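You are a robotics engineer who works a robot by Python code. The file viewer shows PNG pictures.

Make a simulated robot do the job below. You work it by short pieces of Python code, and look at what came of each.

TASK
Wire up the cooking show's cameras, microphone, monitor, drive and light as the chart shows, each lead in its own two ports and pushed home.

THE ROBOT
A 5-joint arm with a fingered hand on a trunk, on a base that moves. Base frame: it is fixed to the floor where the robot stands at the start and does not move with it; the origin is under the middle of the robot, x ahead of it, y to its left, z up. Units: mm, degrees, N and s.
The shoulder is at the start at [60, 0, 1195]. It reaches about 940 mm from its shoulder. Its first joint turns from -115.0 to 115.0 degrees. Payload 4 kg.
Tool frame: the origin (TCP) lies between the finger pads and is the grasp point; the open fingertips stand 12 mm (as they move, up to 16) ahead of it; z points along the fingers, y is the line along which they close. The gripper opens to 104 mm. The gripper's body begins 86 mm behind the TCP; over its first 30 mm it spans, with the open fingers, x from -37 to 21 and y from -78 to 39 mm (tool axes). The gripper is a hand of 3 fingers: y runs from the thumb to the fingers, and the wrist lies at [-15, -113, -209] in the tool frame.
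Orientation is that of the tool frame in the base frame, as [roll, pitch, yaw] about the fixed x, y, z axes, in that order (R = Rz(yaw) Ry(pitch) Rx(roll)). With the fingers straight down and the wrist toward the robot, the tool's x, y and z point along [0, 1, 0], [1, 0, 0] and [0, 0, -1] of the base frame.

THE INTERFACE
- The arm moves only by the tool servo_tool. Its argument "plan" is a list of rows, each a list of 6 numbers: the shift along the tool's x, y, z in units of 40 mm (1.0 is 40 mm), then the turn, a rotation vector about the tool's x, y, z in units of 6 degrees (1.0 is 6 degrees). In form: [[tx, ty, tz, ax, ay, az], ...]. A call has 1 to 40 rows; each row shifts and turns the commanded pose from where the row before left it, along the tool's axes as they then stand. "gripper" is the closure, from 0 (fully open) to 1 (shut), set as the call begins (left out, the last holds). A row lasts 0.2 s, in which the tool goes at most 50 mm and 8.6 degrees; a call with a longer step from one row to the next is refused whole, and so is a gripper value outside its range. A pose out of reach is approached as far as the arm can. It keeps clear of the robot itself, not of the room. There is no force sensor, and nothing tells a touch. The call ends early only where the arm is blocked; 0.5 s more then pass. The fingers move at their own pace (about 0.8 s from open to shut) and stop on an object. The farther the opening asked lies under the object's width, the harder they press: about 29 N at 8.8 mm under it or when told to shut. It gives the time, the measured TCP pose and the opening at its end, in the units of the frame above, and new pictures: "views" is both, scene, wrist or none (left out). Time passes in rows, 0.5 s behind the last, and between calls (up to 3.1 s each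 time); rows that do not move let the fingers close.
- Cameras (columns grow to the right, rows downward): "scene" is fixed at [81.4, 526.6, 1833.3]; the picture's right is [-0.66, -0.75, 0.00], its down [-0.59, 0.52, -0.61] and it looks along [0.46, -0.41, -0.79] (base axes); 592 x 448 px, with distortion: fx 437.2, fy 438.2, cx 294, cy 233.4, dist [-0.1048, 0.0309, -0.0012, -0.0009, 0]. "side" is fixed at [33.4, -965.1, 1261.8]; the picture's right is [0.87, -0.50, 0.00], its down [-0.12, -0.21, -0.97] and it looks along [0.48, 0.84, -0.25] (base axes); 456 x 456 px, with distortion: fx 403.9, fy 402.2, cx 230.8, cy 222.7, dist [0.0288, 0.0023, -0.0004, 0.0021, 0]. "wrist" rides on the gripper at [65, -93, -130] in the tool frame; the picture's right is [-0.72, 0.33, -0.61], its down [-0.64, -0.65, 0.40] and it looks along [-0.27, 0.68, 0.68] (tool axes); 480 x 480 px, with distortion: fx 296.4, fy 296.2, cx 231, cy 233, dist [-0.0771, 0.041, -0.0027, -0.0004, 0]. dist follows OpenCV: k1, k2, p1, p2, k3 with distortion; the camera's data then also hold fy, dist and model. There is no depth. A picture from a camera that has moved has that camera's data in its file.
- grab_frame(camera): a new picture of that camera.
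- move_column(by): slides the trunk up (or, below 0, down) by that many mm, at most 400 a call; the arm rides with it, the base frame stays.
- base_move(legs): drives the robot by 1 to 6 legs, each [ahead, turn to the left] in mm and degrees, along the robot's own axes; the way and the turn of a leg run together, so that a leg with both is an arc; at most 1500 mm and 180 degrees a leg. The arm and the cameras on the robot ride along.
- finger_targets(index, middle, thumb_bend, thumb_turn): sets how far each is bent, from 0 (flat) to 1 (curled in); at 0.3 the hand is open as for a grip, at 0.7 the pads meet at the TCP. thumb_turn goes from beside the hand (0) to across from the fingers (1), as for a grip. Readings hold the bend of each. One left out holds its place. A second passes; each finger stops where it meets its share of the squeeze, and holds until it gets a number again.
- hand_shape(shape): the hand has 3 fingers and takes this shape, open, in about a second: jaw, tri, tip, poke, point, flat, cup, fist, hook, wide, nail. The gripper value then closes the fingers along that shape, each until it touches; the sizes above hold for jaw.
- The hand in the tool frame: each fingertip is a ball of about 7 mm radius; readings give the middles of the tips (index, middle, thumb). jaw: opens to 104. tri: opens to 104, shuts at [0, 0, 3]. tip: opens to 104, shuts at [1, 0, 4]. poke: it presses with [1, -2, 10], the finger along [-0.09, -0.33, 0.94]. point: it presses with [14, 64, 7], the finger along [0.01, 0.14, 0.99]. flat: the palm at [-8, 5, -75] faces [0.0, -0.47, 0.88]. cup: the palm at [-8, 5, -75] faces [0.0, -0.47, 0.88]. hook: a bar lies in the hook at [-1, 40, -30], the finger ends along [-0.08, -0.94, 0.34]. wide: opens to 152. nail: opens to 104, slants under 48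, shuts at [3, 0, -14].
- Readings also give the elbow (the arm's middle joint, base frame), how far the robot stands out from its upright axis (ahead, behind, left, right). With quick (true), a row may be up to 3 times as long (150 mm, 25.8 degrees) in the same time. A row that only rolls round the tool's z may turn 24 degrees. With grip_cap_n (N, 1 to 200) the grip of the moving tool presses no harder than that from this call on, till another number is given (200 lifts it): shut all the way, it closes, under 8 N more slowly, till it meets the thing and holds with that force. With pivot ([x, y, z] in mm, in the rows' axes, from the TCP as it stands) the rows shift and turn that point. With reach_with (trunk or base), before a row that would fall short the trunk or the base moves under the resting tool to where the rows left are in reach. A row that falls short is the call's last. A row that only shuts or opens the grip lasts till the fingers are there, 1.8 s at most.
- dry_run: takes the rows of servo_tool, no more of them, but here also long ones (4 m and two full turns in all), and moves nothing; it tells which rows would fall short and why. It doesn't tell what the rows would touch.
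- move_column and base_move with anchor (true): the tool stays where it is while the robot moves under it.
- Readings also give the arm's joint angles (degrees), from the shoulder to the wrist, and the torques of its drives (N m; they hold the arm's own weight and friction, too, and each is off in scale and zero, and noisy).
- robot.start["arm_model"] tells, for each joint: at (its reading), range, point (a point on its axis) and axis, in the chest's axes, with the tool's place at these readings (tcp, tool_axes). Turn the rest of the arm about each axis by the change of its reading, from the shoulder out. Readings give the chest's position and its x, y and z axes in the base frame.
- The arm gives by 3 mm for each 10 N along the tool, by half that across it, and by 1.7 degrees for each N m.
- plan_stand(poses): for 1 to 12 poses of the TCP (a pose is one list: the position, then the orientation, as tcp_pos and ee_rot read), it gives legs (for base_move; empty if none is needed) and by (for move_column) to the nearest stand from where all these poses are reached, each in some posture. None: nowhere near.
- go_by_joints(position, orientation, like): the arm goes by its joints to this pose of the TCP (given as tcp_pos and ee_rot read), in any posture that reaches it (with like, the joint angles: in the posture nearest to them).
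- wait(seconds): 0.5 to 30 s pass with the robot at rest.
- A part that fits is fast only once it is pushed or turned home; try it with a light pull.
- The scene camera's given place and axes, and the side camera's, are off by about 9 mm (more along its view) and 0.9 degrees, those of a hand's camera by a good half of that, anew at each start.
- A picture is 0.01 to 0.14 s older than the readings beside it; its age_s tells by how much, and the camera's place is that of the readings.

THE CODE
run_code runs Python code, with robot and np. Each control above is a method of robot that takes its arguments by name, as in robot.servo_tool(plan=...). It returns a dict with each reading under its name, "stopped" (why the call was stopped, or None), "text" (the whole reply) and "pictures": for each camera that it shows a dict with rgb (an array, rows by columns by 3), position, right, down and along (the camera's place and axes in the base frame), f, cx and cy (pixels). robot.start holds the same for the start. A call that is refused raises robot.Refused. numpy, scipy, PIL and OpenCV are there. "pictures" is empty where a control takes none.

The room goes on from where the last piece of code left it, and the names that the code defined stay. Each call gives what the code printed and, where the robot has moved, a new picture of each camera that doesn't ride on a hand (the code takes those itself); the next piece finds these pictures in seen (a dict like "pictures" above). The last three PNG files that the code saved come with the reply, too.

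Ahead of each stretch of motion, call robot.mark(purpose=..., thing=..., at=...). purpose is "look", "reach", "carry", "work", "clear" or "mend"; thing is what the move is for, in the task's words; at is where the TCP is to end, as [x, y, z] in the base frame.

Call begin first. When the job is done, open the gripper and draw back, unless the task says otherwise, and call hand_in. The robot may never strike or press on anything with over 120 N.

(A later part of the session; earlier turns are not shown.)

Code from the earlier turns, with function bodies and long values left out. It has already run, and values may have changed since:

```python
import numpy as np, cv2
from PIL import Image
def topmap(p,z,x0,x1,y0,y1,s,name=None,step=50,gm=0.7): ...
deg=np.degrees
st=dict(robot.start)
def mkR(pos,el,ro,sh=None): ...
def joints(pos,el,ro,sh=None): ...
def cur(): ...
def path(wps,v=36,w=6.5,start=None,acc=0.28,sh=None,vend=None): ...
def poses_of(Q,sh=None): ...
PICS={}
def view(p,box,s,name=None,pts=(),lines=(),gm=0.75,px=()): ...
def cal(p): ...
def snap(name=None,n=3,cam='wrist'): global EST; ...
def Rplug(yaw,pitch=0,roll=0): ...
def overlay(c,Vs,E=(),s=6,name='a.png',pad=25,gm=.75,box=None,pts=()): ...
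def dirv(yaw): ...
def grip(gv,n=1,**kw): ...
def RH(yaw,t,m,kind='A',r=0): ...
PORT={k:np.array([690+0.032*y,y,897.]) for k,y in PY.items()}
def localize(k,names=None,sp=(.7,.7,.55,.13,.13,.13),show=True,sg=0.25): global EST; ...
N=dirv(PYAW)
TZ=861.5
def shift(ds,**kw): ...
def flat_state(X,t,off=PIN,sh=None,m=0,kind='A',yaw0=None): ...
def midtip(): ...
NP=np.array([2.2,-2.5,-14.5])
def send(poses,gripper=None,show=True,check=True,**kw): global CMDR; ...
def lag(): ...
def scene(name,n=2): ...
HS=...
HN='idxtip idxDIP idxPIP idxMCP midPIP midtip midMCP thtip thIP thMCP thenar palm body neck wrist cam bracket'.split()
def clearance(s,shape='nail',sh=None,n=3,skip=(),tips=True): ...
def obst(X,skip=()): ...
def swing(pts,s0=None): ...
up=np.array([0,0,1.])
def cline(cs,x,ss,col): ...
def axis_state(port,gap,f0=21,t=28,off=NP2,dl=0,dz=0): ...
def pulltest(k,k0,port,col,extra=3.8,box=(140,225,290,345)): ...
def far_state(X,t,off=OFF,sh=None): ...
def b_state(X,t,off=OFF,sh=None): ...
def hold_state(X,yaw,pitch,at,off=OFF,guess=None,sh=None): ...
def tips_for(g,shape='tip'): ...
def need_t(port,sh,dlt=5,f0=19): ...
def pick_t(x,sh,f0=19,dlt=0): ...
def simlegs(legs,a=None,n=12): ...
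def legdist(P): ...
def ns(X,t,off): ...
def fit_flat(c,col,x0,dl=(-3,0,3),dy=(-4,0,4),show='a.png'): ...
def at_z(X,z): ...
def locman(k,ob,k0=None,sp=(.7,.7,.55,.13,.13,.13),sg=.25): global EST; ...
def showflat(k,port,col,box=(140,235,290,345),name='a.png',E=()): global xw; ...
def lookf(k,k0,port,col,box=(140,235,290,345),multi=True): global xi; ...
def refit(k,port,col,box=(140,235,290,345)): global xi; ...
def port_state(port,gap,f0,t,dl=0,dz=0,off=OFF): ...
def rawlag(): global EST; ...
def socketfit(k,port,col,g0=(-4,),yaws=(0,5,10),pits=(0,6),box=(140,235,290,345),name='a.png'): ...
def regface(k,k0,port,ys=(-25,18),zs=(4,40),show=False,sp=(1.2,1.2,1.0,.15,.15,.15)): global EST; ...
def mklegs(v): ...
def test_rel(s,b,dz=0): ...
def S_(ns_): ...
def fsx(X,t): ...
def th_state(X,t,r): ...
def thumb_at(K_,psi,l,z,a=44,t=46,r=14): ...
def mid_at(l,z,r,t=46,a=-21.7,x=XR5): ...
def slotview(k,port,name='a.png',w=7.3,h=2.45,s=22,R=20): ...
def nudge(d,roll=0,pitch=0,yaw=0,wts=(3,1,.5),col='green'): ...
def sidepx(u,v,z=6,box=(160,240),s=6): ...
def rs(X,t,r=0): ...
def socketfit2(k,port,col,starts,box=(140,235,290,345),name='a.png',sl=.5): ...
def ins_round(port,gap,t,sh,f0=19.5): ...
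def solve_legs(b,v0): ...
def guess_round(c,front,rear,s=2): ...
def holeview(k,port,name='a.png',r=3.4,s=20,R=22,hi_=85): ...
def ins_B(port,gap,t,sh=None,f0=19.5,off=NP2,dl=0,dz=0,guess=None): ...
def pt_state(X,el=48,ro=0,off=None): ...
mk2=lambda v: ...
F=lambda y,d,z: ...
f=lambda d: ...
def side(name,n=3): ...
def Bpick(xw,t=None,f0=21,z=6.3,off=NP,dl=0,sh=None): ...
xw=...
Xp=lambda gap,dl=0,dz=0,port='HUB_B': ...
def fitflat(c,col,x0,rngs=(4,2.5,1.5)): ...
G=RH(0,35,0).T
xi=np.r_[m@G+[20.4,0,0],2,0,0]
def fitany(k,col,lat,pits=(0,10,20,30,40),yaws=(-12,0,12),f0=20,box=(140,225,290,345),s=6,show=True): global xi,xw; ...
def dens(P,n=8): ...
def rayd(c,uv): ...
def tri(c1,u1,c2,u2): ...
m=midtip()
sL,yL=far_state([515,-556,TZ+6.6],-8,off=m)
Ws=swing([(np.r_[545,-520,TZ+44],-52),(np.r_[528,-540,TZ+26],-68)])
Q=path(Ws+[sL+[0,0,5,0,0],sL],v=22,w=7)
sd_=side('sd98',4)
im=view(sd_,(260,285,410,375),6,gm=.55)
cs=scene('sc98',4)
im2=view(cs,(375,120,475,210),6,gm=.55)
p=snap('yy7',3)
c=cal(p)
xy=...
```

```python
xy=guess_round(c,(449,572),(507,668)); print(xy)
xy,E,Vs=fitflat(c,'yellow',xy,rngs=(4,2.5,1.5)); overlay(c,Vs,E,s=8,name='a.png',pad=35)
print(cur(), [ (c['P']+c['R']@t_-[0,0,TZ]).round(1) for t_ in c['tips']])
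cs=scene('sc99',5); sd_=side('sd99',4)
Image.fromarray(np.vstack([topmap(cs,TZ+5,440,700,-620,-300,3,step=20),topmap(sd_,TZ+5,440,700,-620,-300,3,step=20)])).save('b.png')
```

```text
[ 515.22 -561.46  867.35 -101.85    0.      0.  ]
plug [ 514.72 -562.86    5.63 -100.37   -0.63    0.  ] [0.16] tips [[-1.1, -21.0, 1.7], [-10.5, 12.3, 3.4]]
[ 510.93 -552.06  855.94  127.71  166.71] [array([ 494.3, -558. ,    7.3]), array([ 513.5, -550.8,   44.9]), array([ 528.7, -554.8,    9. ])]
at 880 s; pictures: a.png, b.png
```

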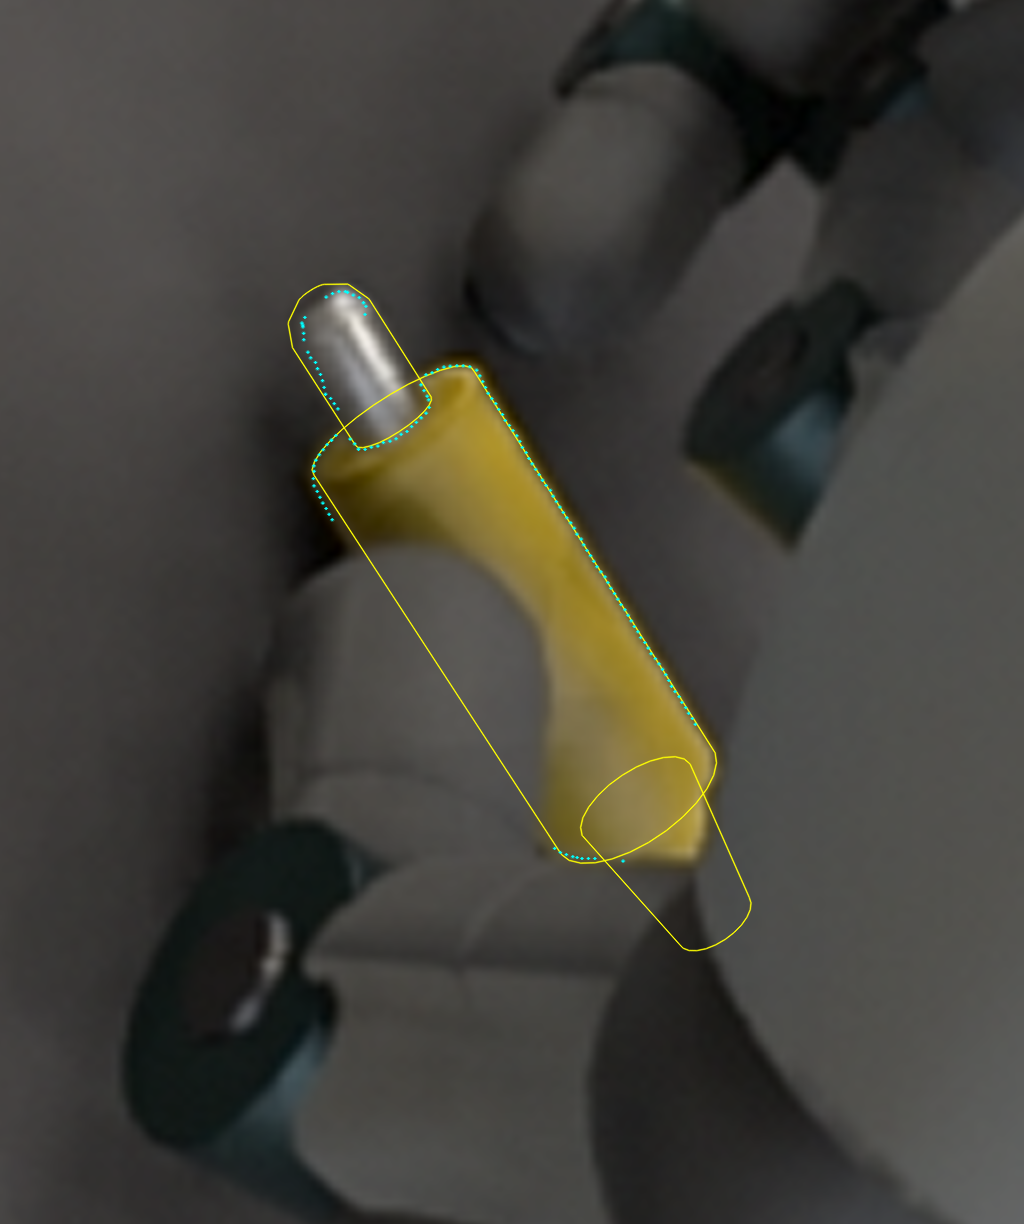

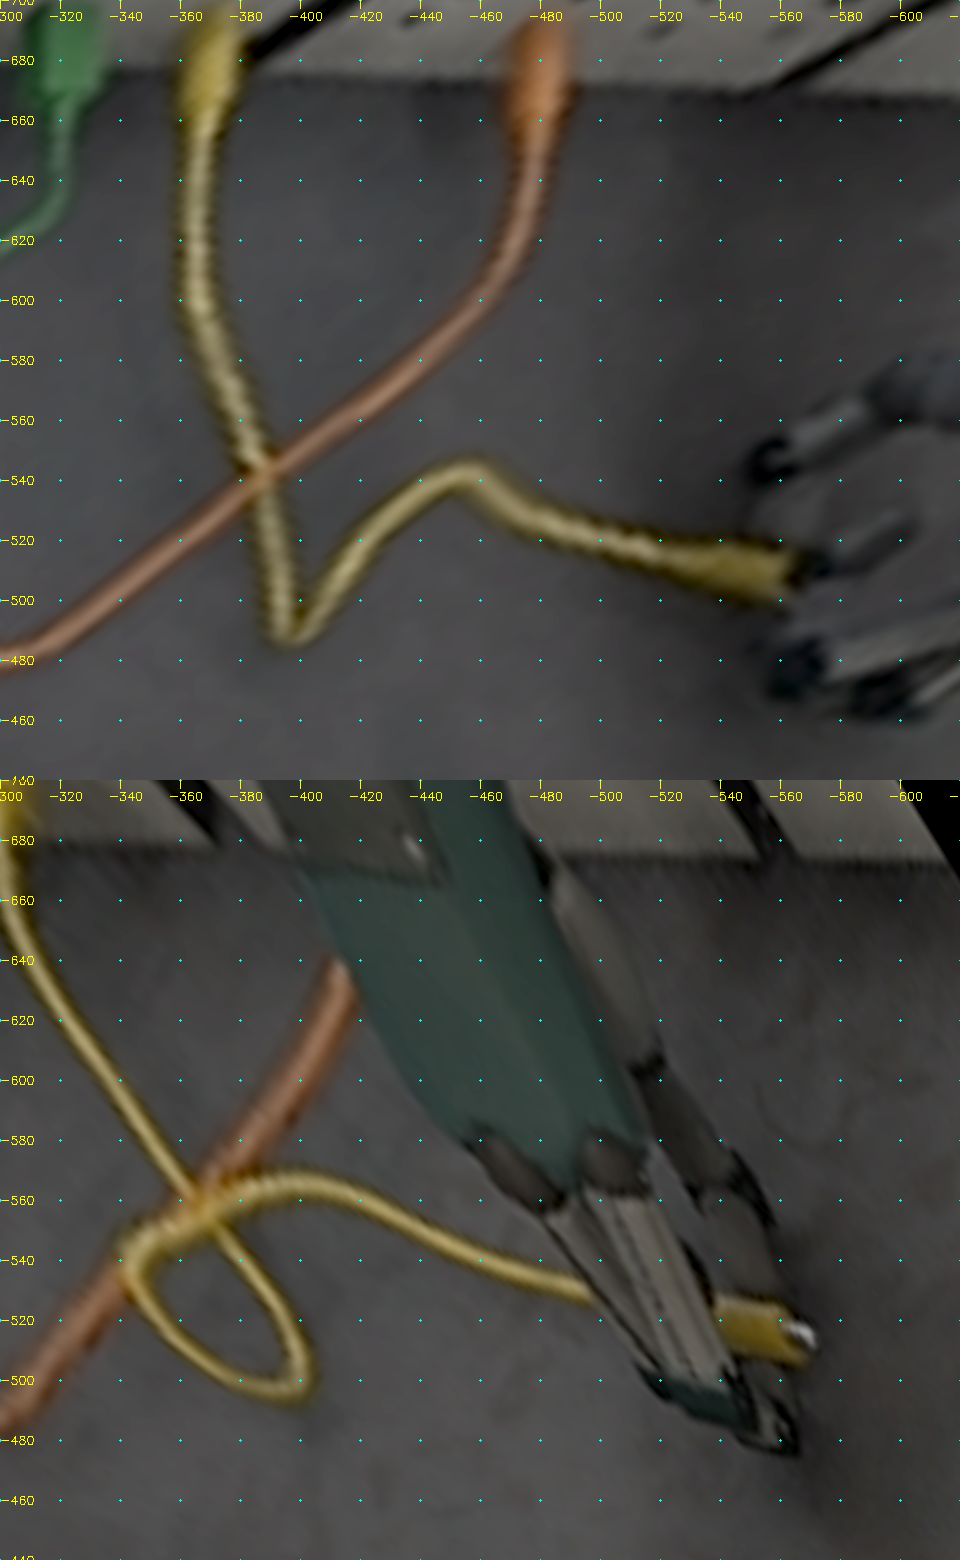

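```python
def clr2(s,names=('wrist','cam','neck','body','bracket')):
    R=mkR(s[:3],s[3],s[4]); return [(nm,)+tuple(np.round(obst(s[:3]+R@np.array(pt,float))[0]-r,0).tolist() for _ in [0])+(obst(s[:3]+R@np.array(pt,float))[1],) for (pt,r),nm in zip(HS['nail'],HN) if nm in names]
for x in (519,530,538,546):
    s,y=far_state([x,-543,TZ+7.5],-6,off=NP); print(x,y,joints(s[:3],s[3],s[4]).round(1),clr2(s))
```

```text
519 -84.47689825617638 [-54.3  83.7  60.1  73.7 170.1 638.2] [('body', 78.0, 'table'), ('neck', 76.0, 'boxes'), ('wrist', 32.0, 'ring'), ('cam', 50.0, 'boxes'), ('bracket', 77.0, 'boxes')]
530 -84.42257430284316 [-54.3  85.4  55.8  76.2 170.1 648.2] [('body', 78.0, 'table'), ('neck', 68.0, 'boxes'), ('wrist', 21.0, 'ring'), ('cam', 41.0, 'boxes'), ('bracket', 69.0, 'boxes')]
538 -84.38459582773315 [-54.4  86.9  52.5  78.1 170.1 655.5] [('body', 77.0, 'boxes'), ('neck', 62.0, 'boxes'), ('wrist', 13.0, 'ring'), ('cam', 35.0, 'boxes'), ('bracket', 64.0, 'boxes')]
546 -84.34783596761763 [-54.4  88.5  48.8  80.2 170.1 662.9] [('body', 70.0, 'boxes'), ('neck', 57.0, 'boxes'), ('wrist', 5.0, 'ring'), ('cam', 29.0, 'boxes'), ('bracket', 59.0, 'boxes')]
at 880 s; pictures: none, as the robot has not moved
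```

```python
s0=cur(); sT,y=far_state([529,-543.5,TZ+7.5],-6,off=NP); d=sT-s0; d[2]=0; print(d)
W=[s0+[1,2,3.6,0,0],s0+d*[.35,1,0,.7,.7]+[0,0,3.8,0,0],s0+d+[0,0,3.2,0,0],s0+d+[0,0,1.2,0,0]]
robot.mark(purpose='mend',thing='yellow lead',at=[float(v) for v in sT[:3]])
send(poses_of(W))
p=snap('yy8',3); c=cal(p)
Image.fromarray(PICS['yy8']['rgb']).resize((960,960),Image.BICUBIC).save('c.png')
x_=xy.copy(); x_[0]+=5
xy,E,Vs=fitflat(c,'yellow',x_,rngs=(7,4,2.5,1.5)); overlay(c,Vs,E,s=8,name='a.png',pad=35); print(lag())
```

```text
[15.23 12.    0.   -0.31  3.37]
t=881.3 n=4 tcp=[ 526.2 -539.8  856.3] err=[ 0.04  0.25 -0.84] rot=[0.2  0.02 0.29] w=20.0 tips=[3.3, 16.5, -12.8],[2.6, -17.4, -15.1] q=[-54.3, 85.0, 0.0, 56.3, 0.0, 76.1, 169.8] tq=[0.2, -23.3, 0.16, -4.6, -0.01, 0.66, 0.06]
plug [ 521.39 -561.71    6.21 -100.48   -1.12    0.  ] [0.15] tips [[-13.1, -13.9, 0.7], [-23.1, 18.5, 3.1]]
[-0.33  0.05  0.53]
at 883 s; pictures: scene, side, c.png, a.png
```

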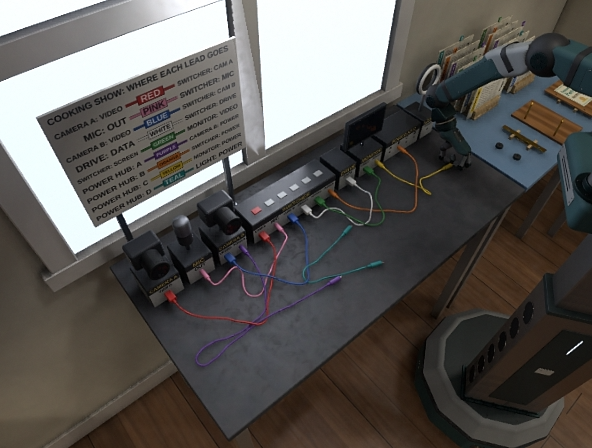

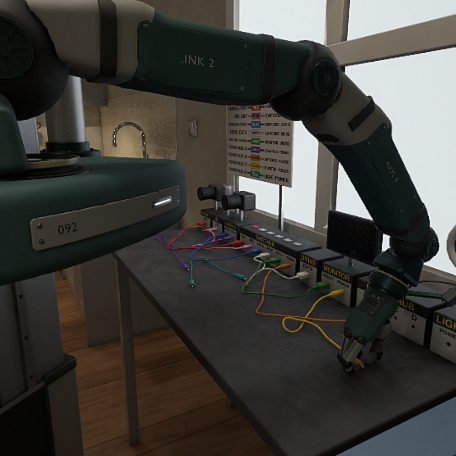

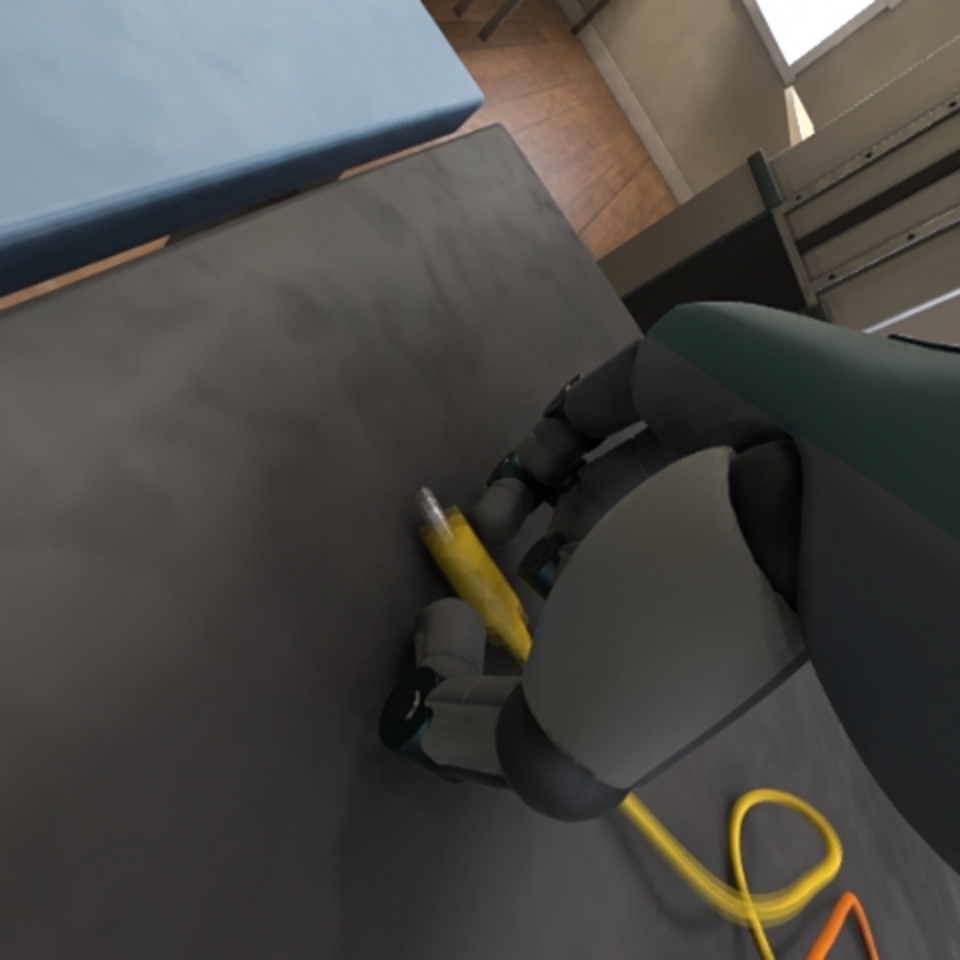

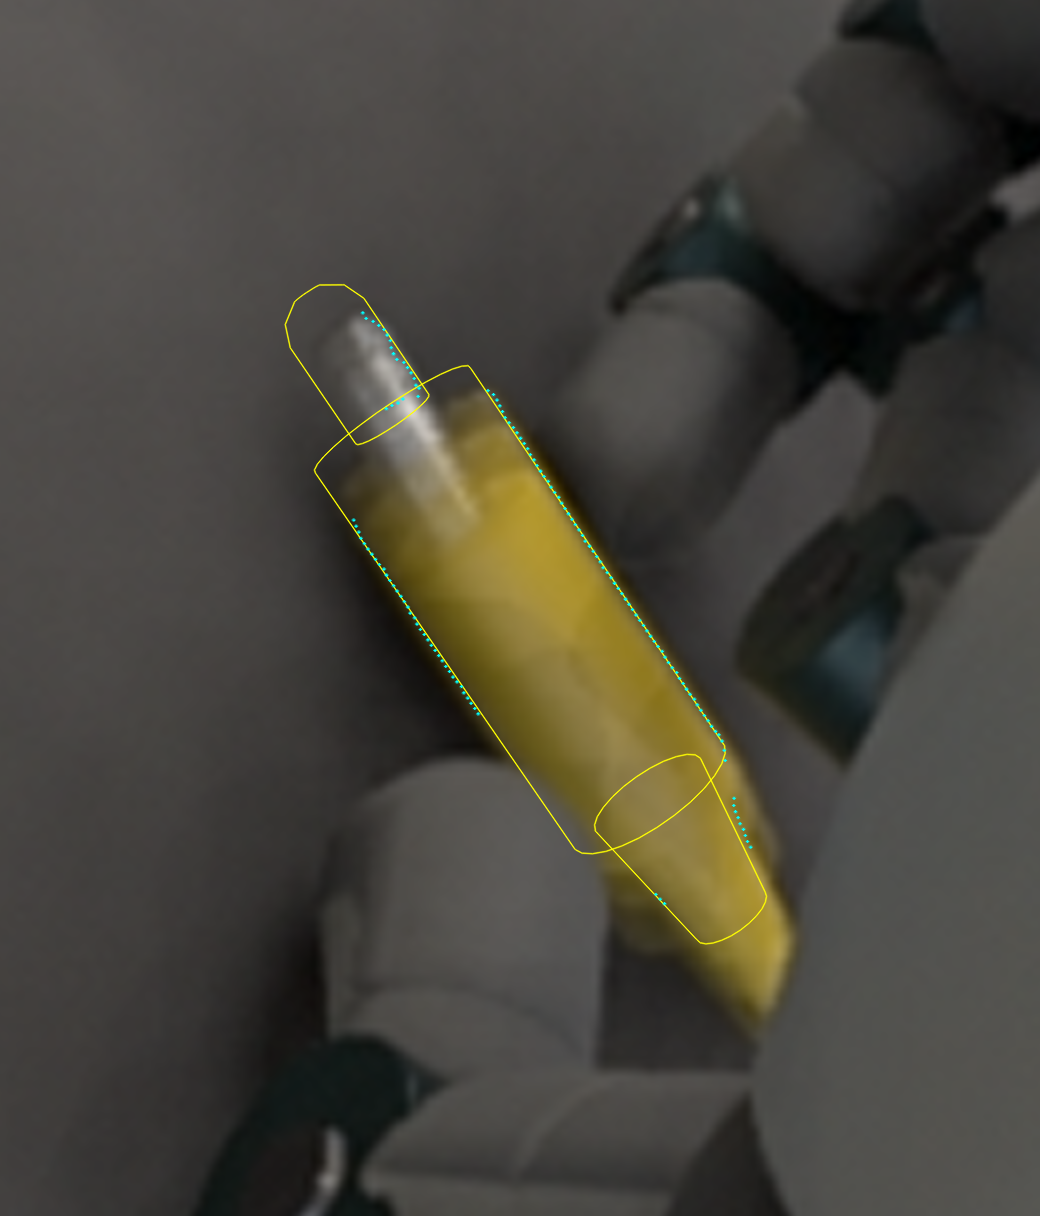

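```python
p=snap('yy9',2); c=cal(p)
Image.fromarray(PICS['yy9']['rgb']).resize((960,960),Image.BICUBIC).save('c.png')
cs=scene('sc100',4); sd_=side('sd100',3)
Image.fromarray(np.vstack([topmap(cs,TZ+5,440,700,-620,-300,3,step=20),topmap(sd_,TZ+5,440,700,-620,-300,3,step=20)])).save('b.png')
```

```text
at 883 s; pictures: c.png, b.png
```

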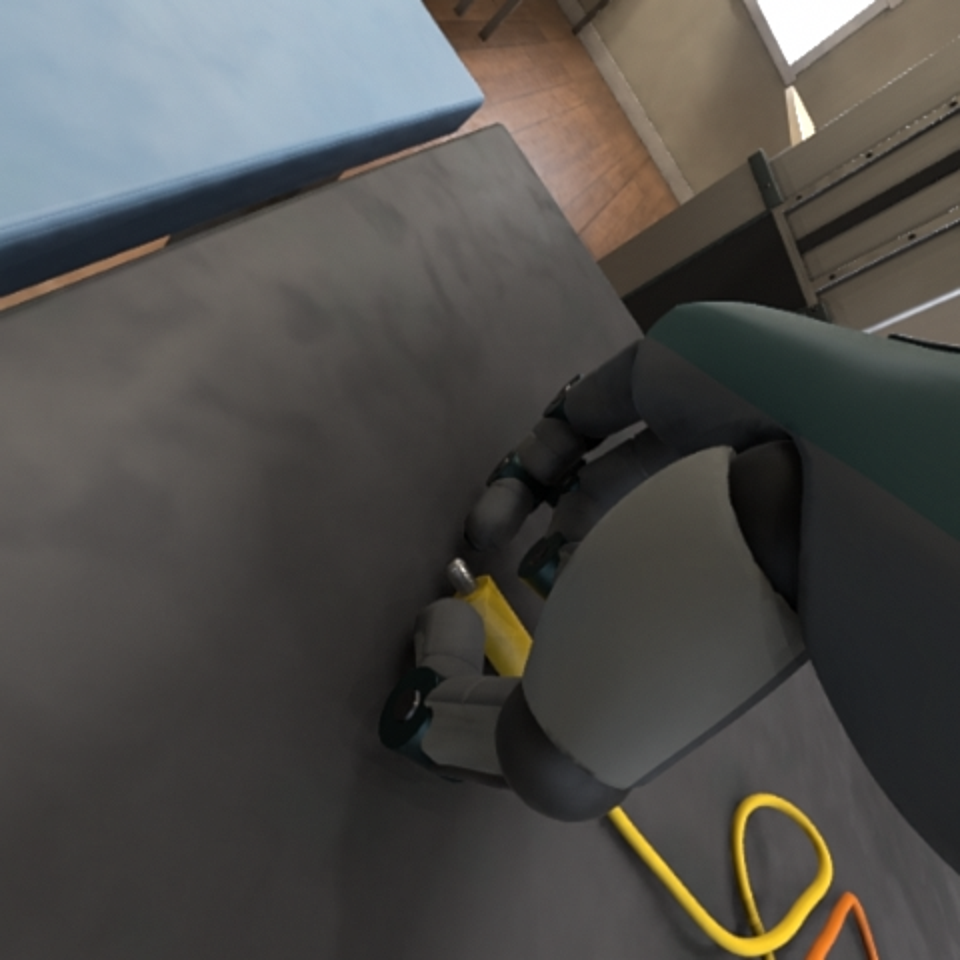

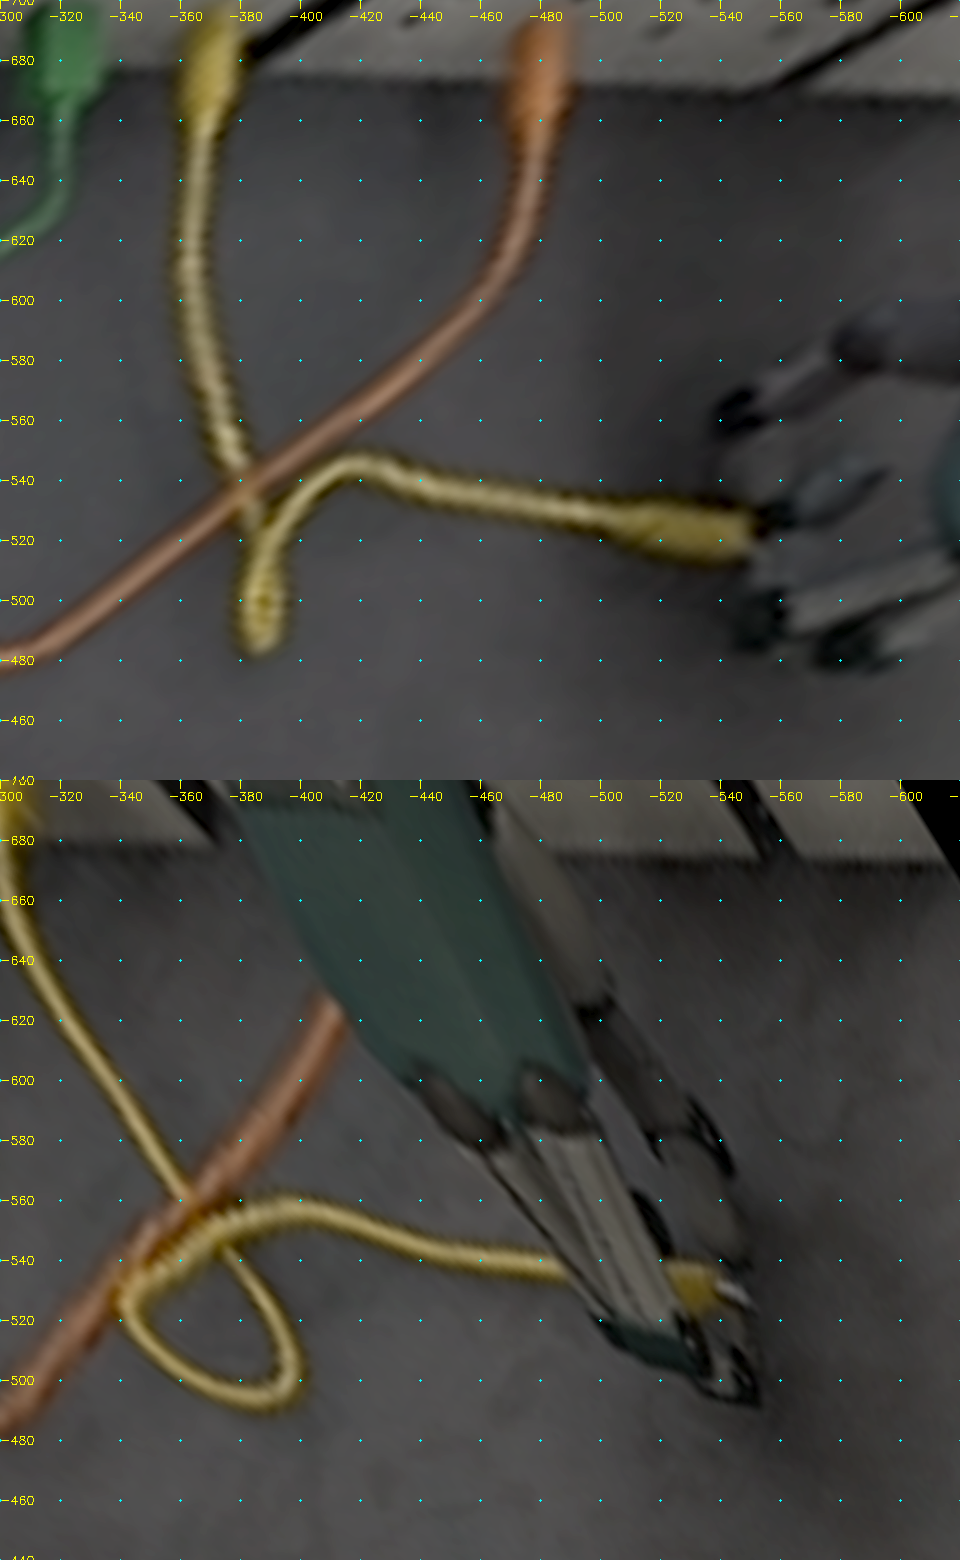

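```python
xy=guess_round(c,(474,590),(526,674)); print(xy)
xy,E,Vs=fitflat(c,'yellow',xy,rngs=(4,2.5,1.5)); overlay(c,Vs,E,s=8,name='b.png',pad=35)
p2=snap('yy10',2); print(np.abs(p2['f32']-PICS['yy9']['f32'])[260:345,200:280].mean())
X=xy[:3]-dirv(xy[3])*19.5; X[2]=TZ+7.0
sT,y=far_state(X,-6,off=np.array([2.6,-1.5,-14.3])); print(X,y,sT-cur(),clr2(sT))
```

```text
[ 527.79 -540.04  867.35 -103.08    0.      0.  ]
plug [ 528.72 -541.37    6.05 -100.96   -0.97    0.  ] [0.16] tips [[8.4, -17.3, 0.8], [-1.8, 15.0, 3.2]]
0.6672549019607843
[ 532.43 -522.22  868.5 ] -81.90286414075707 [ 4.32 21.57 -1.48 -0.03  0.4 ] [('body', 78.0, 'table'), ('neck', 66.0, 'boxes'), ('wrist', 21.0, 'ring'), ('cam', 36.0, 'boxes'), ('bracket', 66.0, 'boxes')]
at 883 s; pictures: b.png
```

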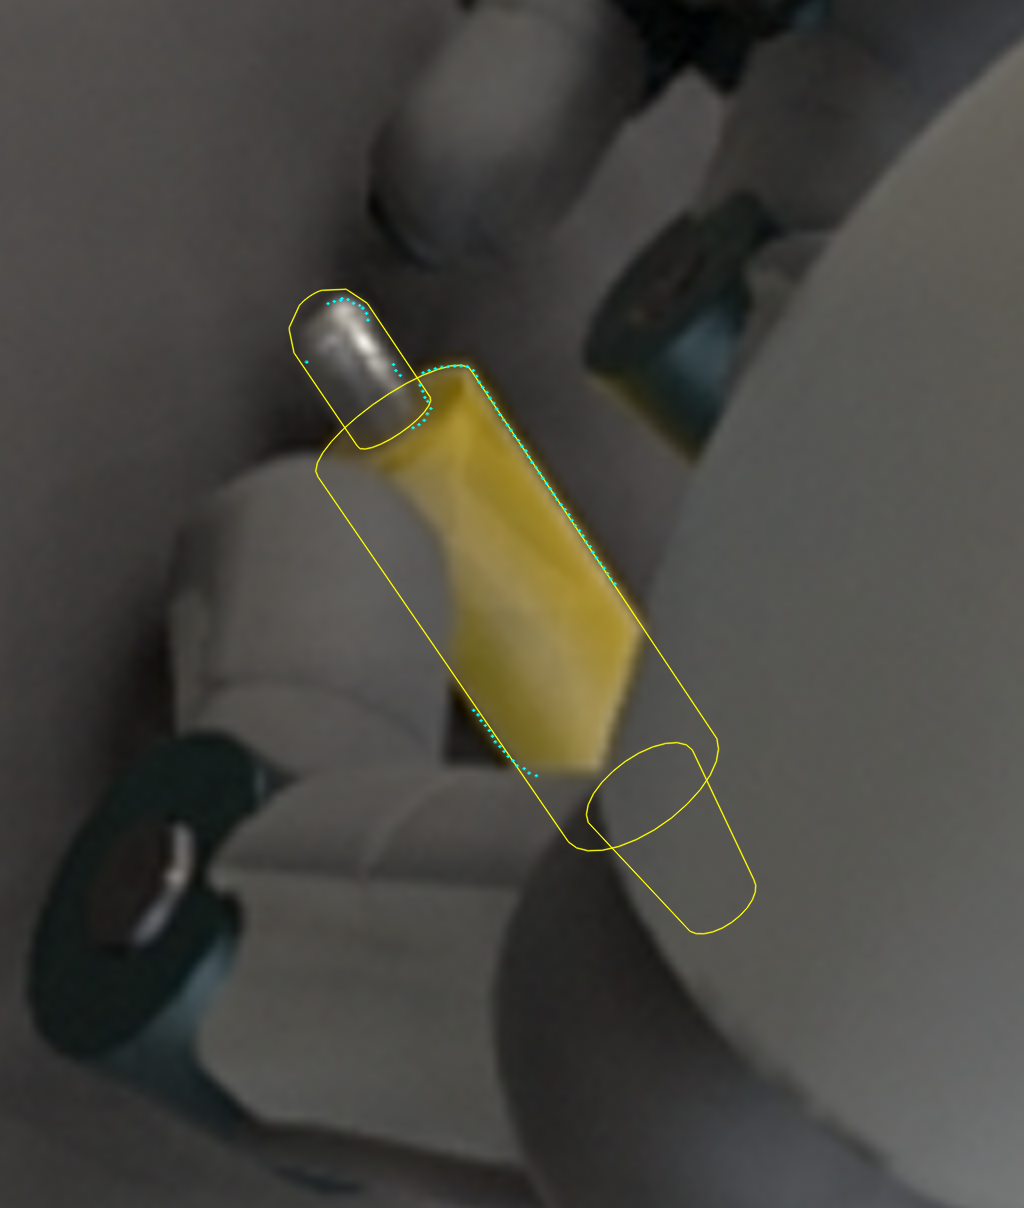

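```python
s0=cur(); d=sT-s0; d[:2]+=dirv(xy[3])[:2]*.5; d[2]=0; d[3:]=0
W=[s0+d*.3+[0,0,1.2,0,0],s0+d*.8+[0,0,1.2,0,0],s0+d+[0,0,-.5,0,0]]
send(poses_of(W))
shift([-up*1.2,-up*1.2],gripper=1.0,grip_cap_n=3)
grip(1.0)
p=snap('yy11',2); c=cal(p)
x_=xy.copy(); x_[3]+=3
xy,E,Vs=fitflat(c,'yellow',x_,rngs=(7,4,2.5,1.5)); overlay(c,Vs,E,s=8,name='a.png',pad=35); print(lag())
```

```text
t=884.3 n=3 tcp=[ 529.8 -519.7  855.6] err=[-0.47 -0.81  0.06] rot=[0.05 0.01 0.18] w=20.0 tips=[3.3, 16.5, -12.8],[2.6, -17.4, -15.1] q=[-56.9, 85.8, 0.0, 54.9, 0.0, 76.8, 169.7] tq=[-0.25, -22.83, 0.27, -4.89, -0.03, 0.73, 0.12]
t=885.1 n=2 tcp=[ 531.5 -519.2  855.2] err=[1.7 0.5 0.8] rot=[-0.07 -0.    0.09] w=10.7 tips=[2.8, 10.8, -14.7],[3.3, -14.3, -14.9] q=[-56.8, 86.0, 0.0, 54.4, 0.0, 77.0, 169.7] tq=[-0.32, -22.61, 0.39, -5.05, -0.03, 0.78, 0.06]
t=885.6 tcp=[531.6, -519.2, 855.0] w=8.2 tips=[[3.3, 9.7, -14.2], [-8.7, -3.7, -51.8], [3.6, -14.3, -14.9]] bend=[0.75, 0.96, 0.5, 1.0] tq=[-0.44, -23.05, 0.19, -4.94, -0.03, 0.75, 0.1]
plug [ 528.34 -541.13    6.08 -104.77   -1.07    0.  ] [0.49] tips [[-13.6, -10.0, 0.6], [-22.7, 12.2, 1.3]]
[-0.78  0.51  0.02]
at 886 s; pictures: scene, side, a.png
```

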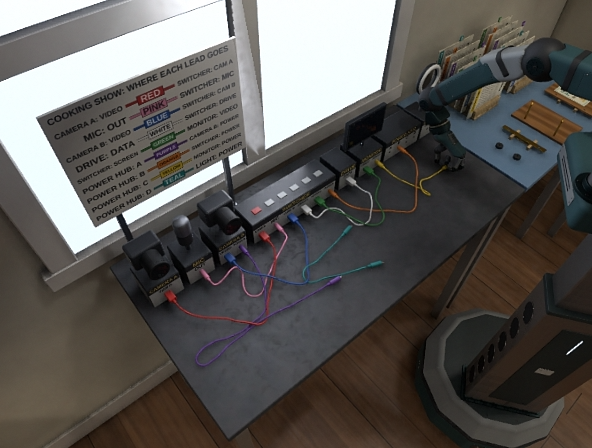

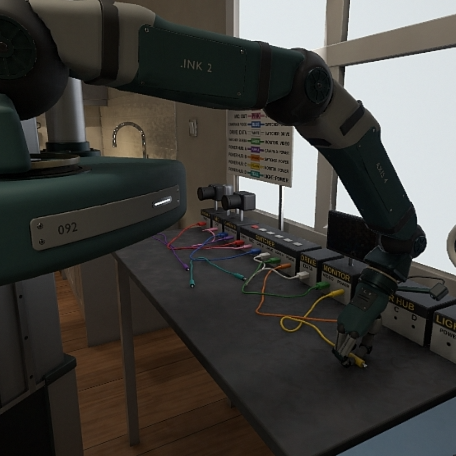

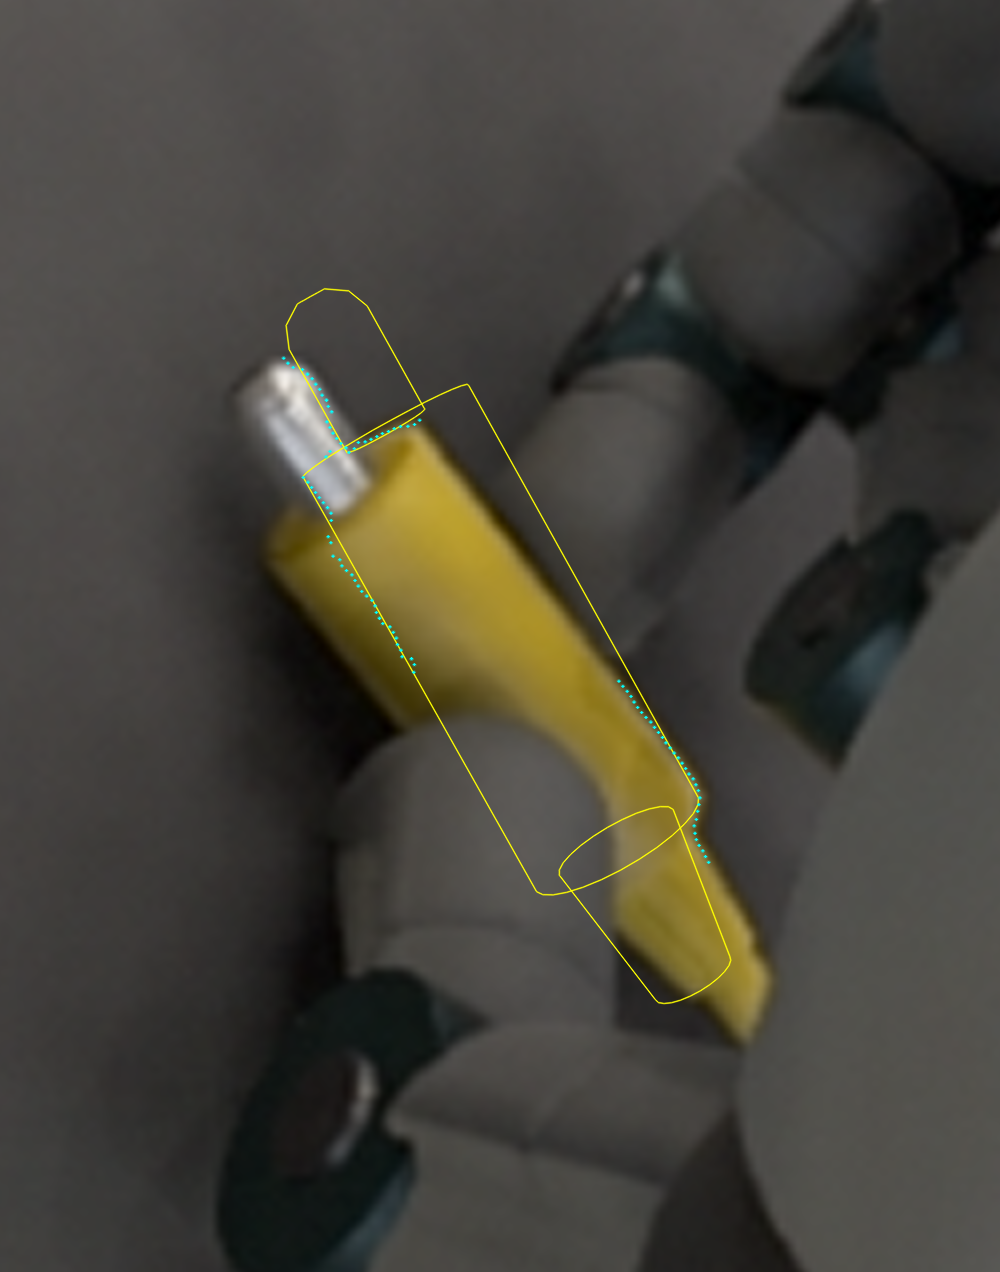

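```python
G=RH(0,-6,0).T; fitany('yy11','yellow',-.3,pits=(0,),yaws=(-14,-8,-2),f0=18.5)
m=midtip()
# swing counter-clockwise, low, then land with the hand leaning back
def poseinfo(q,x=None):
    x=xi if x is None else x
    R=mkR(q[:3],q[3],q[4]); a=R@G@Rplug(*x[3:6])[:,0]
    return (q[:3]+R@m-[0,0,TZ]).round(1),deg(np.arctan2(a[1],a[0])).round(),deg(np.arcsin(a[2])).round(),deg(np.arcsin(R[2,1])).round()
Ws=swing([(np.r_[534,-520,TZ+15],-84),(np.r_[540,-516,TZ+25],-62),(np.r_[548,-510,TZ+29],-30),(np.r_[552,-504,TZ+28],0)])
sA,yA=flat_state(np.r_[553,-492,TZ+7.0],33,off=m); print(sA,yA)
sB=sA+[0,0,12,10,10]
Q=path(Ws+[sB,sA+[0,0,4,1,1],sA],v=20,w=7)
for q in Q: print(q.round(1),clearance(q,n=1),poseinfo(q))
```

```text
760 [22.   0.4 13.7 -7.8  2.  -0. ] [0.15] [-15.7 -12.3   0.7 -18.6  11.5   1.4]
752 [22.   0.4 13.7 -7.6  2.1 -0. ] [0.15] [-15.7 -12.3   0.7 -18.5  11.5   1.4]
723 [22.   0.4 13.7 -7.7  2.1 -0. ] [0.16] [-15.7 -12.4   0.7 -18.5  11.5   1.4]
world [ 534.65 -541.05  867.99  -89.35    1.7    -0.02]
[ 557.89 -489.41  854.42   42.06   47.18] 52.51987292840996
[ 531.3 -519.   854.8  126.   169.5] [(-1, 'idxtip', 'table')] (array([ 533.9, -523.7,    7.5]), np.float64(-89.0), np.float64(2.0), np.float64(-1.0))
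[ 531.8 -518.5  855.8  122.8  169.3] [(-1, 'idxtip', 'table')] (array([ 533.7, -523.1,    8.6]), np.float64(-89.0), np.float64(2.0), np.float64(-5.0))
[ 532.8 -517.5  857.5  117.7  168.3] [(-1, 'idxtip', 'table')] (array([ 533.5, -522.3,   10.3]), np.float64(-88.0), np.float64(1.0), np.float64(-10.0))
[ 534.2 -516.1  859.9  111.4  166. ] [(0, 'idxDIP', 'table')] (array([ 533.5, -521.1,   12.7]), np.float64(-87.0), np.float64(0.0), np.float64(-16.0))
[ 536.1 -514.4  863.   105.3  162.6] [(0, 'idxDIP', 'table')] (array([ 534.2, -519.8,   15.5]), np.float64(-83.0), np.float64(-0.0), np.float64(-22.0))
[ 538.1 -512.8  866.4  100.6  157.5] [(1, 'idxDIP', 'table')] (array([ 535.4, -518.6,   18.6]), np.float64(-79.0), np.float64(-0.0), np.float64(-27.0))
[ 539.9 -511.4  869.5   96.9  151.3] [(2, 'idxDIP', 'table')] (array([ 537. , -517.7,   21.4]), np.float64(-73.0), np.float64(-0.0), np.float64(-31.0))
[ 541.5 -509.9  872.1   94.3  144.6] [(3, 'idxDIP', 'table')] (array([ 538.8, -516.7,   23.8]), np.float64(-66.0), np.float64(-0.0), np.float64(-33.0))
[ 542.9 -508.4  873.9   93.2  137.5] [(4, 'idxDIP', 'table')] (array([ 540.7, -515.6,   25.5]), np.float64(-60.0), np.float64(-0.0), np.float64(-35.0))
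[ 544.1 -506.8  875.2   92.7  130.2] [(5, 'idxDIP', 'table')] (array([ 542.7, -514.3,   26.8]), np.float64(-53.0), np.float64(-0.0), np.float64(-35.0))
[ 545.2 -505.4  876.3   92.3  123. ] [(6, 'idxDIP', 'table')] (array([ 544.6, -513. ,   27.9]), np.float64(-46.0), np.float64(-0.0), np.float64(-36.0))
[ 546.  -504.   877.1   92.   115.9] [(7, 'idxDIP', 'table')] (array([ 546.3, -511.7,   28.6]), np.float64(-39.0), np.float64(0.0), np.float64(-36.0))
[ 546.5 -502.7  877.5   91.9  108.7] [(7, 'idxDIP', 'table')] (array([ 547.7, -510.4,   29. ]), np.float64(-32.0), np.float64(0.0), np.float64(-36.0))
[ 546.6 -501.6  877.5   91.8  101.6] [(7, 'idxDIP', 'table')] (array([ 548.7, -509.1,   29. ]), np.float64(-25.0), np.float64(-0.0), np.float64(-37.0))
[ 546.7 -500.6  877.4   91.8   94.5] [(7, 'idxDIP', 'table')] (array([ 549.7, -508. ,   28.8]), np.float64(-18.0), np.float64(-0.0), np.float64(-37.0))
[ 546.8 -499.8  877.2   91.8   87.5] [(6, 'idxDIP', 'table')] (array([ 550.6, -506.7,   28.6]), np.float64(-11.0), np.float64(-0.0), np.float64(-37.0))
[ 546.8 -498.8  876.9   91.7   80.6] [(6, 'idxDIP', 'table')] (array([ 551.4, -505.3,   28.3]), np.float64(-4.0), np.float64(-0.0), np.float64(-37.0))
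[ 547.2 -497.1  876.4   90.9   73.9] [(5, 'idxDIP', 'table')] (array([ 552.4, -503.1,   27.8]), np.float64(2.0), np.float64(1.0), np.float64(-37.0))
[ 549.2 -495.2  875.2   85.6   69.9] [(6, 'idxDIP', 'table')] (array([ 553.5, -500.7,   27.1]), np.float64(7.0), np.float64(6.0), np.float64(-35.0))
[ 551.3 -493.6  873.9   79.2   67.3] [(6, 'idxDIP', 'table')] (array([ 554.4, -498.8,   26.3]), np.float64(10.0), np.float64(12.0), np.float64(-32.0))
[ 553.3 -492.2  872.5   72.7   65.2] [(7, 'idxDIP', 'table')] (array([ 555. , -497.1,   25.2]), np.float64(12.0), np.float64(18.0), np.float64(-28.0))
[ 555.2 -491.   871.    66.1   63.2] [(8, 'idxDIP', 'table')] (array([ 555.5, -495.6,   23.9]), np.float64(15.0), np.float64(25.0), np.float64(-24.0))
[ 556.8 -490.   869.2   59.7   61. ] [(7, 'midPIP', 'table')] (array([ 555.6, -494.4,   22.2]), np.float64(19.0), np.float64(30.0), np.float64(-19.0))
[ 557.8 -489.4  867.1   53.4   58.1] [(7, 'midPIP', 'table')] (array([ 555.2, -493.4,   19.9]), np.float64(24.0), np.float64(35.0), np.float64(-13.0))
[ 557.9 -489.4  864.3   48.3   53.9] [(6, 'midPIP', 'table')] (array([ 554.3, -492.9,   17.1]), np.float64(31.0), np.float64(39.0), np.float64(-8.0))
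[ 557.9 -489.4  861.3   44.9   50.2] [(5, 'idxtip', 'table')] (array([ 553.6, -492.4,   14. ]), np.float64(37.0), np.float64(40.0), np.float64(-4.0))
[ 557.9 -489.4  857.8   42.8   47.9] [(2, 'idxtip', 'table')] (array([ 553.2, -492.1,   10.4]), np.float64(41.0), np.float64(40.0), np.float64(-1.0))
[ 557.9 -489.4  854.4   42.1   47.2] [(-2, 'idxtip', 'table')] (array([ 553., -492.,    7.]), np.float64(42.0), np.float64(41.0), np.float64(-0.0))
at 886 s; pictures: a.png
```

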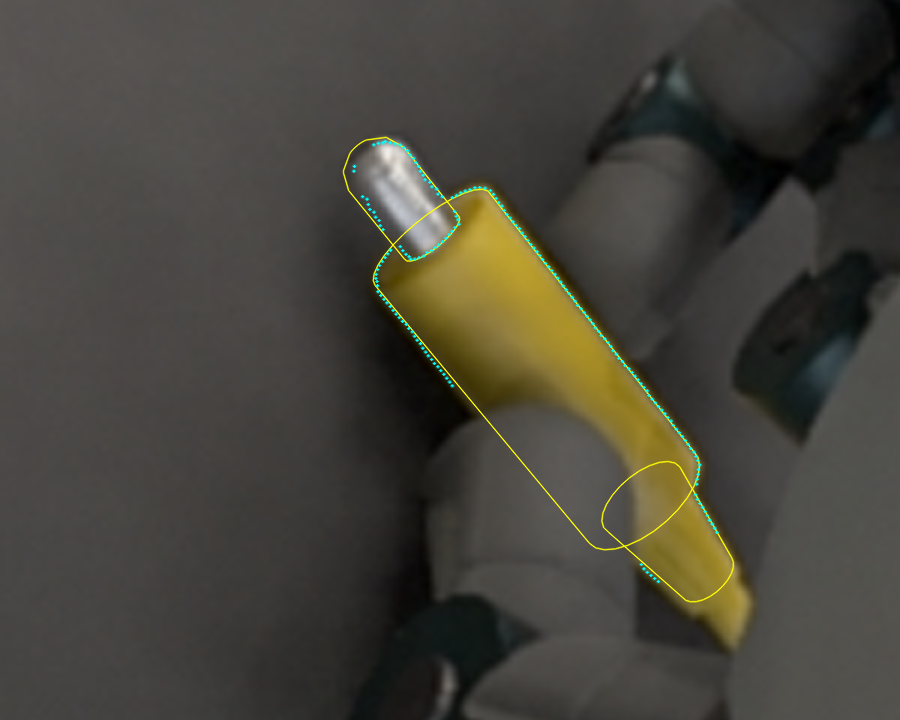

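```python
Ws=swing([(np.r_[535,-520,TZ+18],-85),(np.r_[539,-510,TZ+28],-62),(np.r_[542,-500,TZ+31],-30),(np.r_[544,-494,TZ+31],-4)])
Ws[-1]=Ws[-1]+[0,0,0,-10,-3]
Q=path(Ws,v=20,w=7.5)
print([clearance(q,n=1)[0][0] for q in Q])
robot.mark(purpose='carry',thing='yellow lead',at=[float(v) for v in PORT['HUB_C']-N*40])
send(poses_of(Q))
p=snap('yy12',2); print(localize('yy12'))
fitany('yy12','yellow',-.3,pits=(0,15,30),yaws=(-16,-8),f0=17)
Image.fromarray(PICS['yy12']['rgb']).resize((960,960),Image.BICUBIC).save('c.png')
sd_=side('sd101',3); im=view(sd_,(260,285,410,375),6,gm=.55); cs=scene('sc101',3); im2=view(cs,(375,120,475,210),6,gm=.55)
Image.fromarray(np.hstack([im,im2])).save('b.png')
```

```text
[-1, 0, 2, 4, 5, 5, 6, 7, 7, 8, 9, 9, 9, 9, 9, 9, 10, 10, 10]
t=889.9 n=19 tcp=[ 538.1 -486.8  879.2] err=[-1.26  0.75 -0.43] rot=[ 0.02 -0.12 -0.28] w=8.2 tips=[3.3, 9.7, -14.2],[1.7, -12.7, -14.9] q=[-55.2, 63.6, 0.0, 101.7, 0.0, 6.2, 78.7] tq=[-0.44, -19.3, 0.24, -3.4, 0.0, -0.09, -0.01]
loc yy12 [ 0.12 -0.13 -0.08  0.01  0.01 -0.02] ['HUB_C', 'HUB_D'] max px 0.05
[ 0.12 -0.13 -0.08  0.01  0.01 -0.02]
943 [21.8  0.1 13.8 -5.9  7.2  0. ] [0.11] [-15.8 -11.5   1.9 -19.5  10.6   3.3]
900 [21.8  0.1 13.8 -5.9  7.2  0. ] [0.12] [-15.8 -11.5   1.9 -19.5  10.6   3.3]
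900 [21.8  0.1 13.8 -5.9  7.2  0. ] [0.12] [-15.8 -11.5   1.9 -19.5  10.6   3.3]
world [ 558.38 -492.74  895.47   -2.98   15.35   37.93]
at 890 s; pictures: scene, side, a.png, c.png, b.png
```

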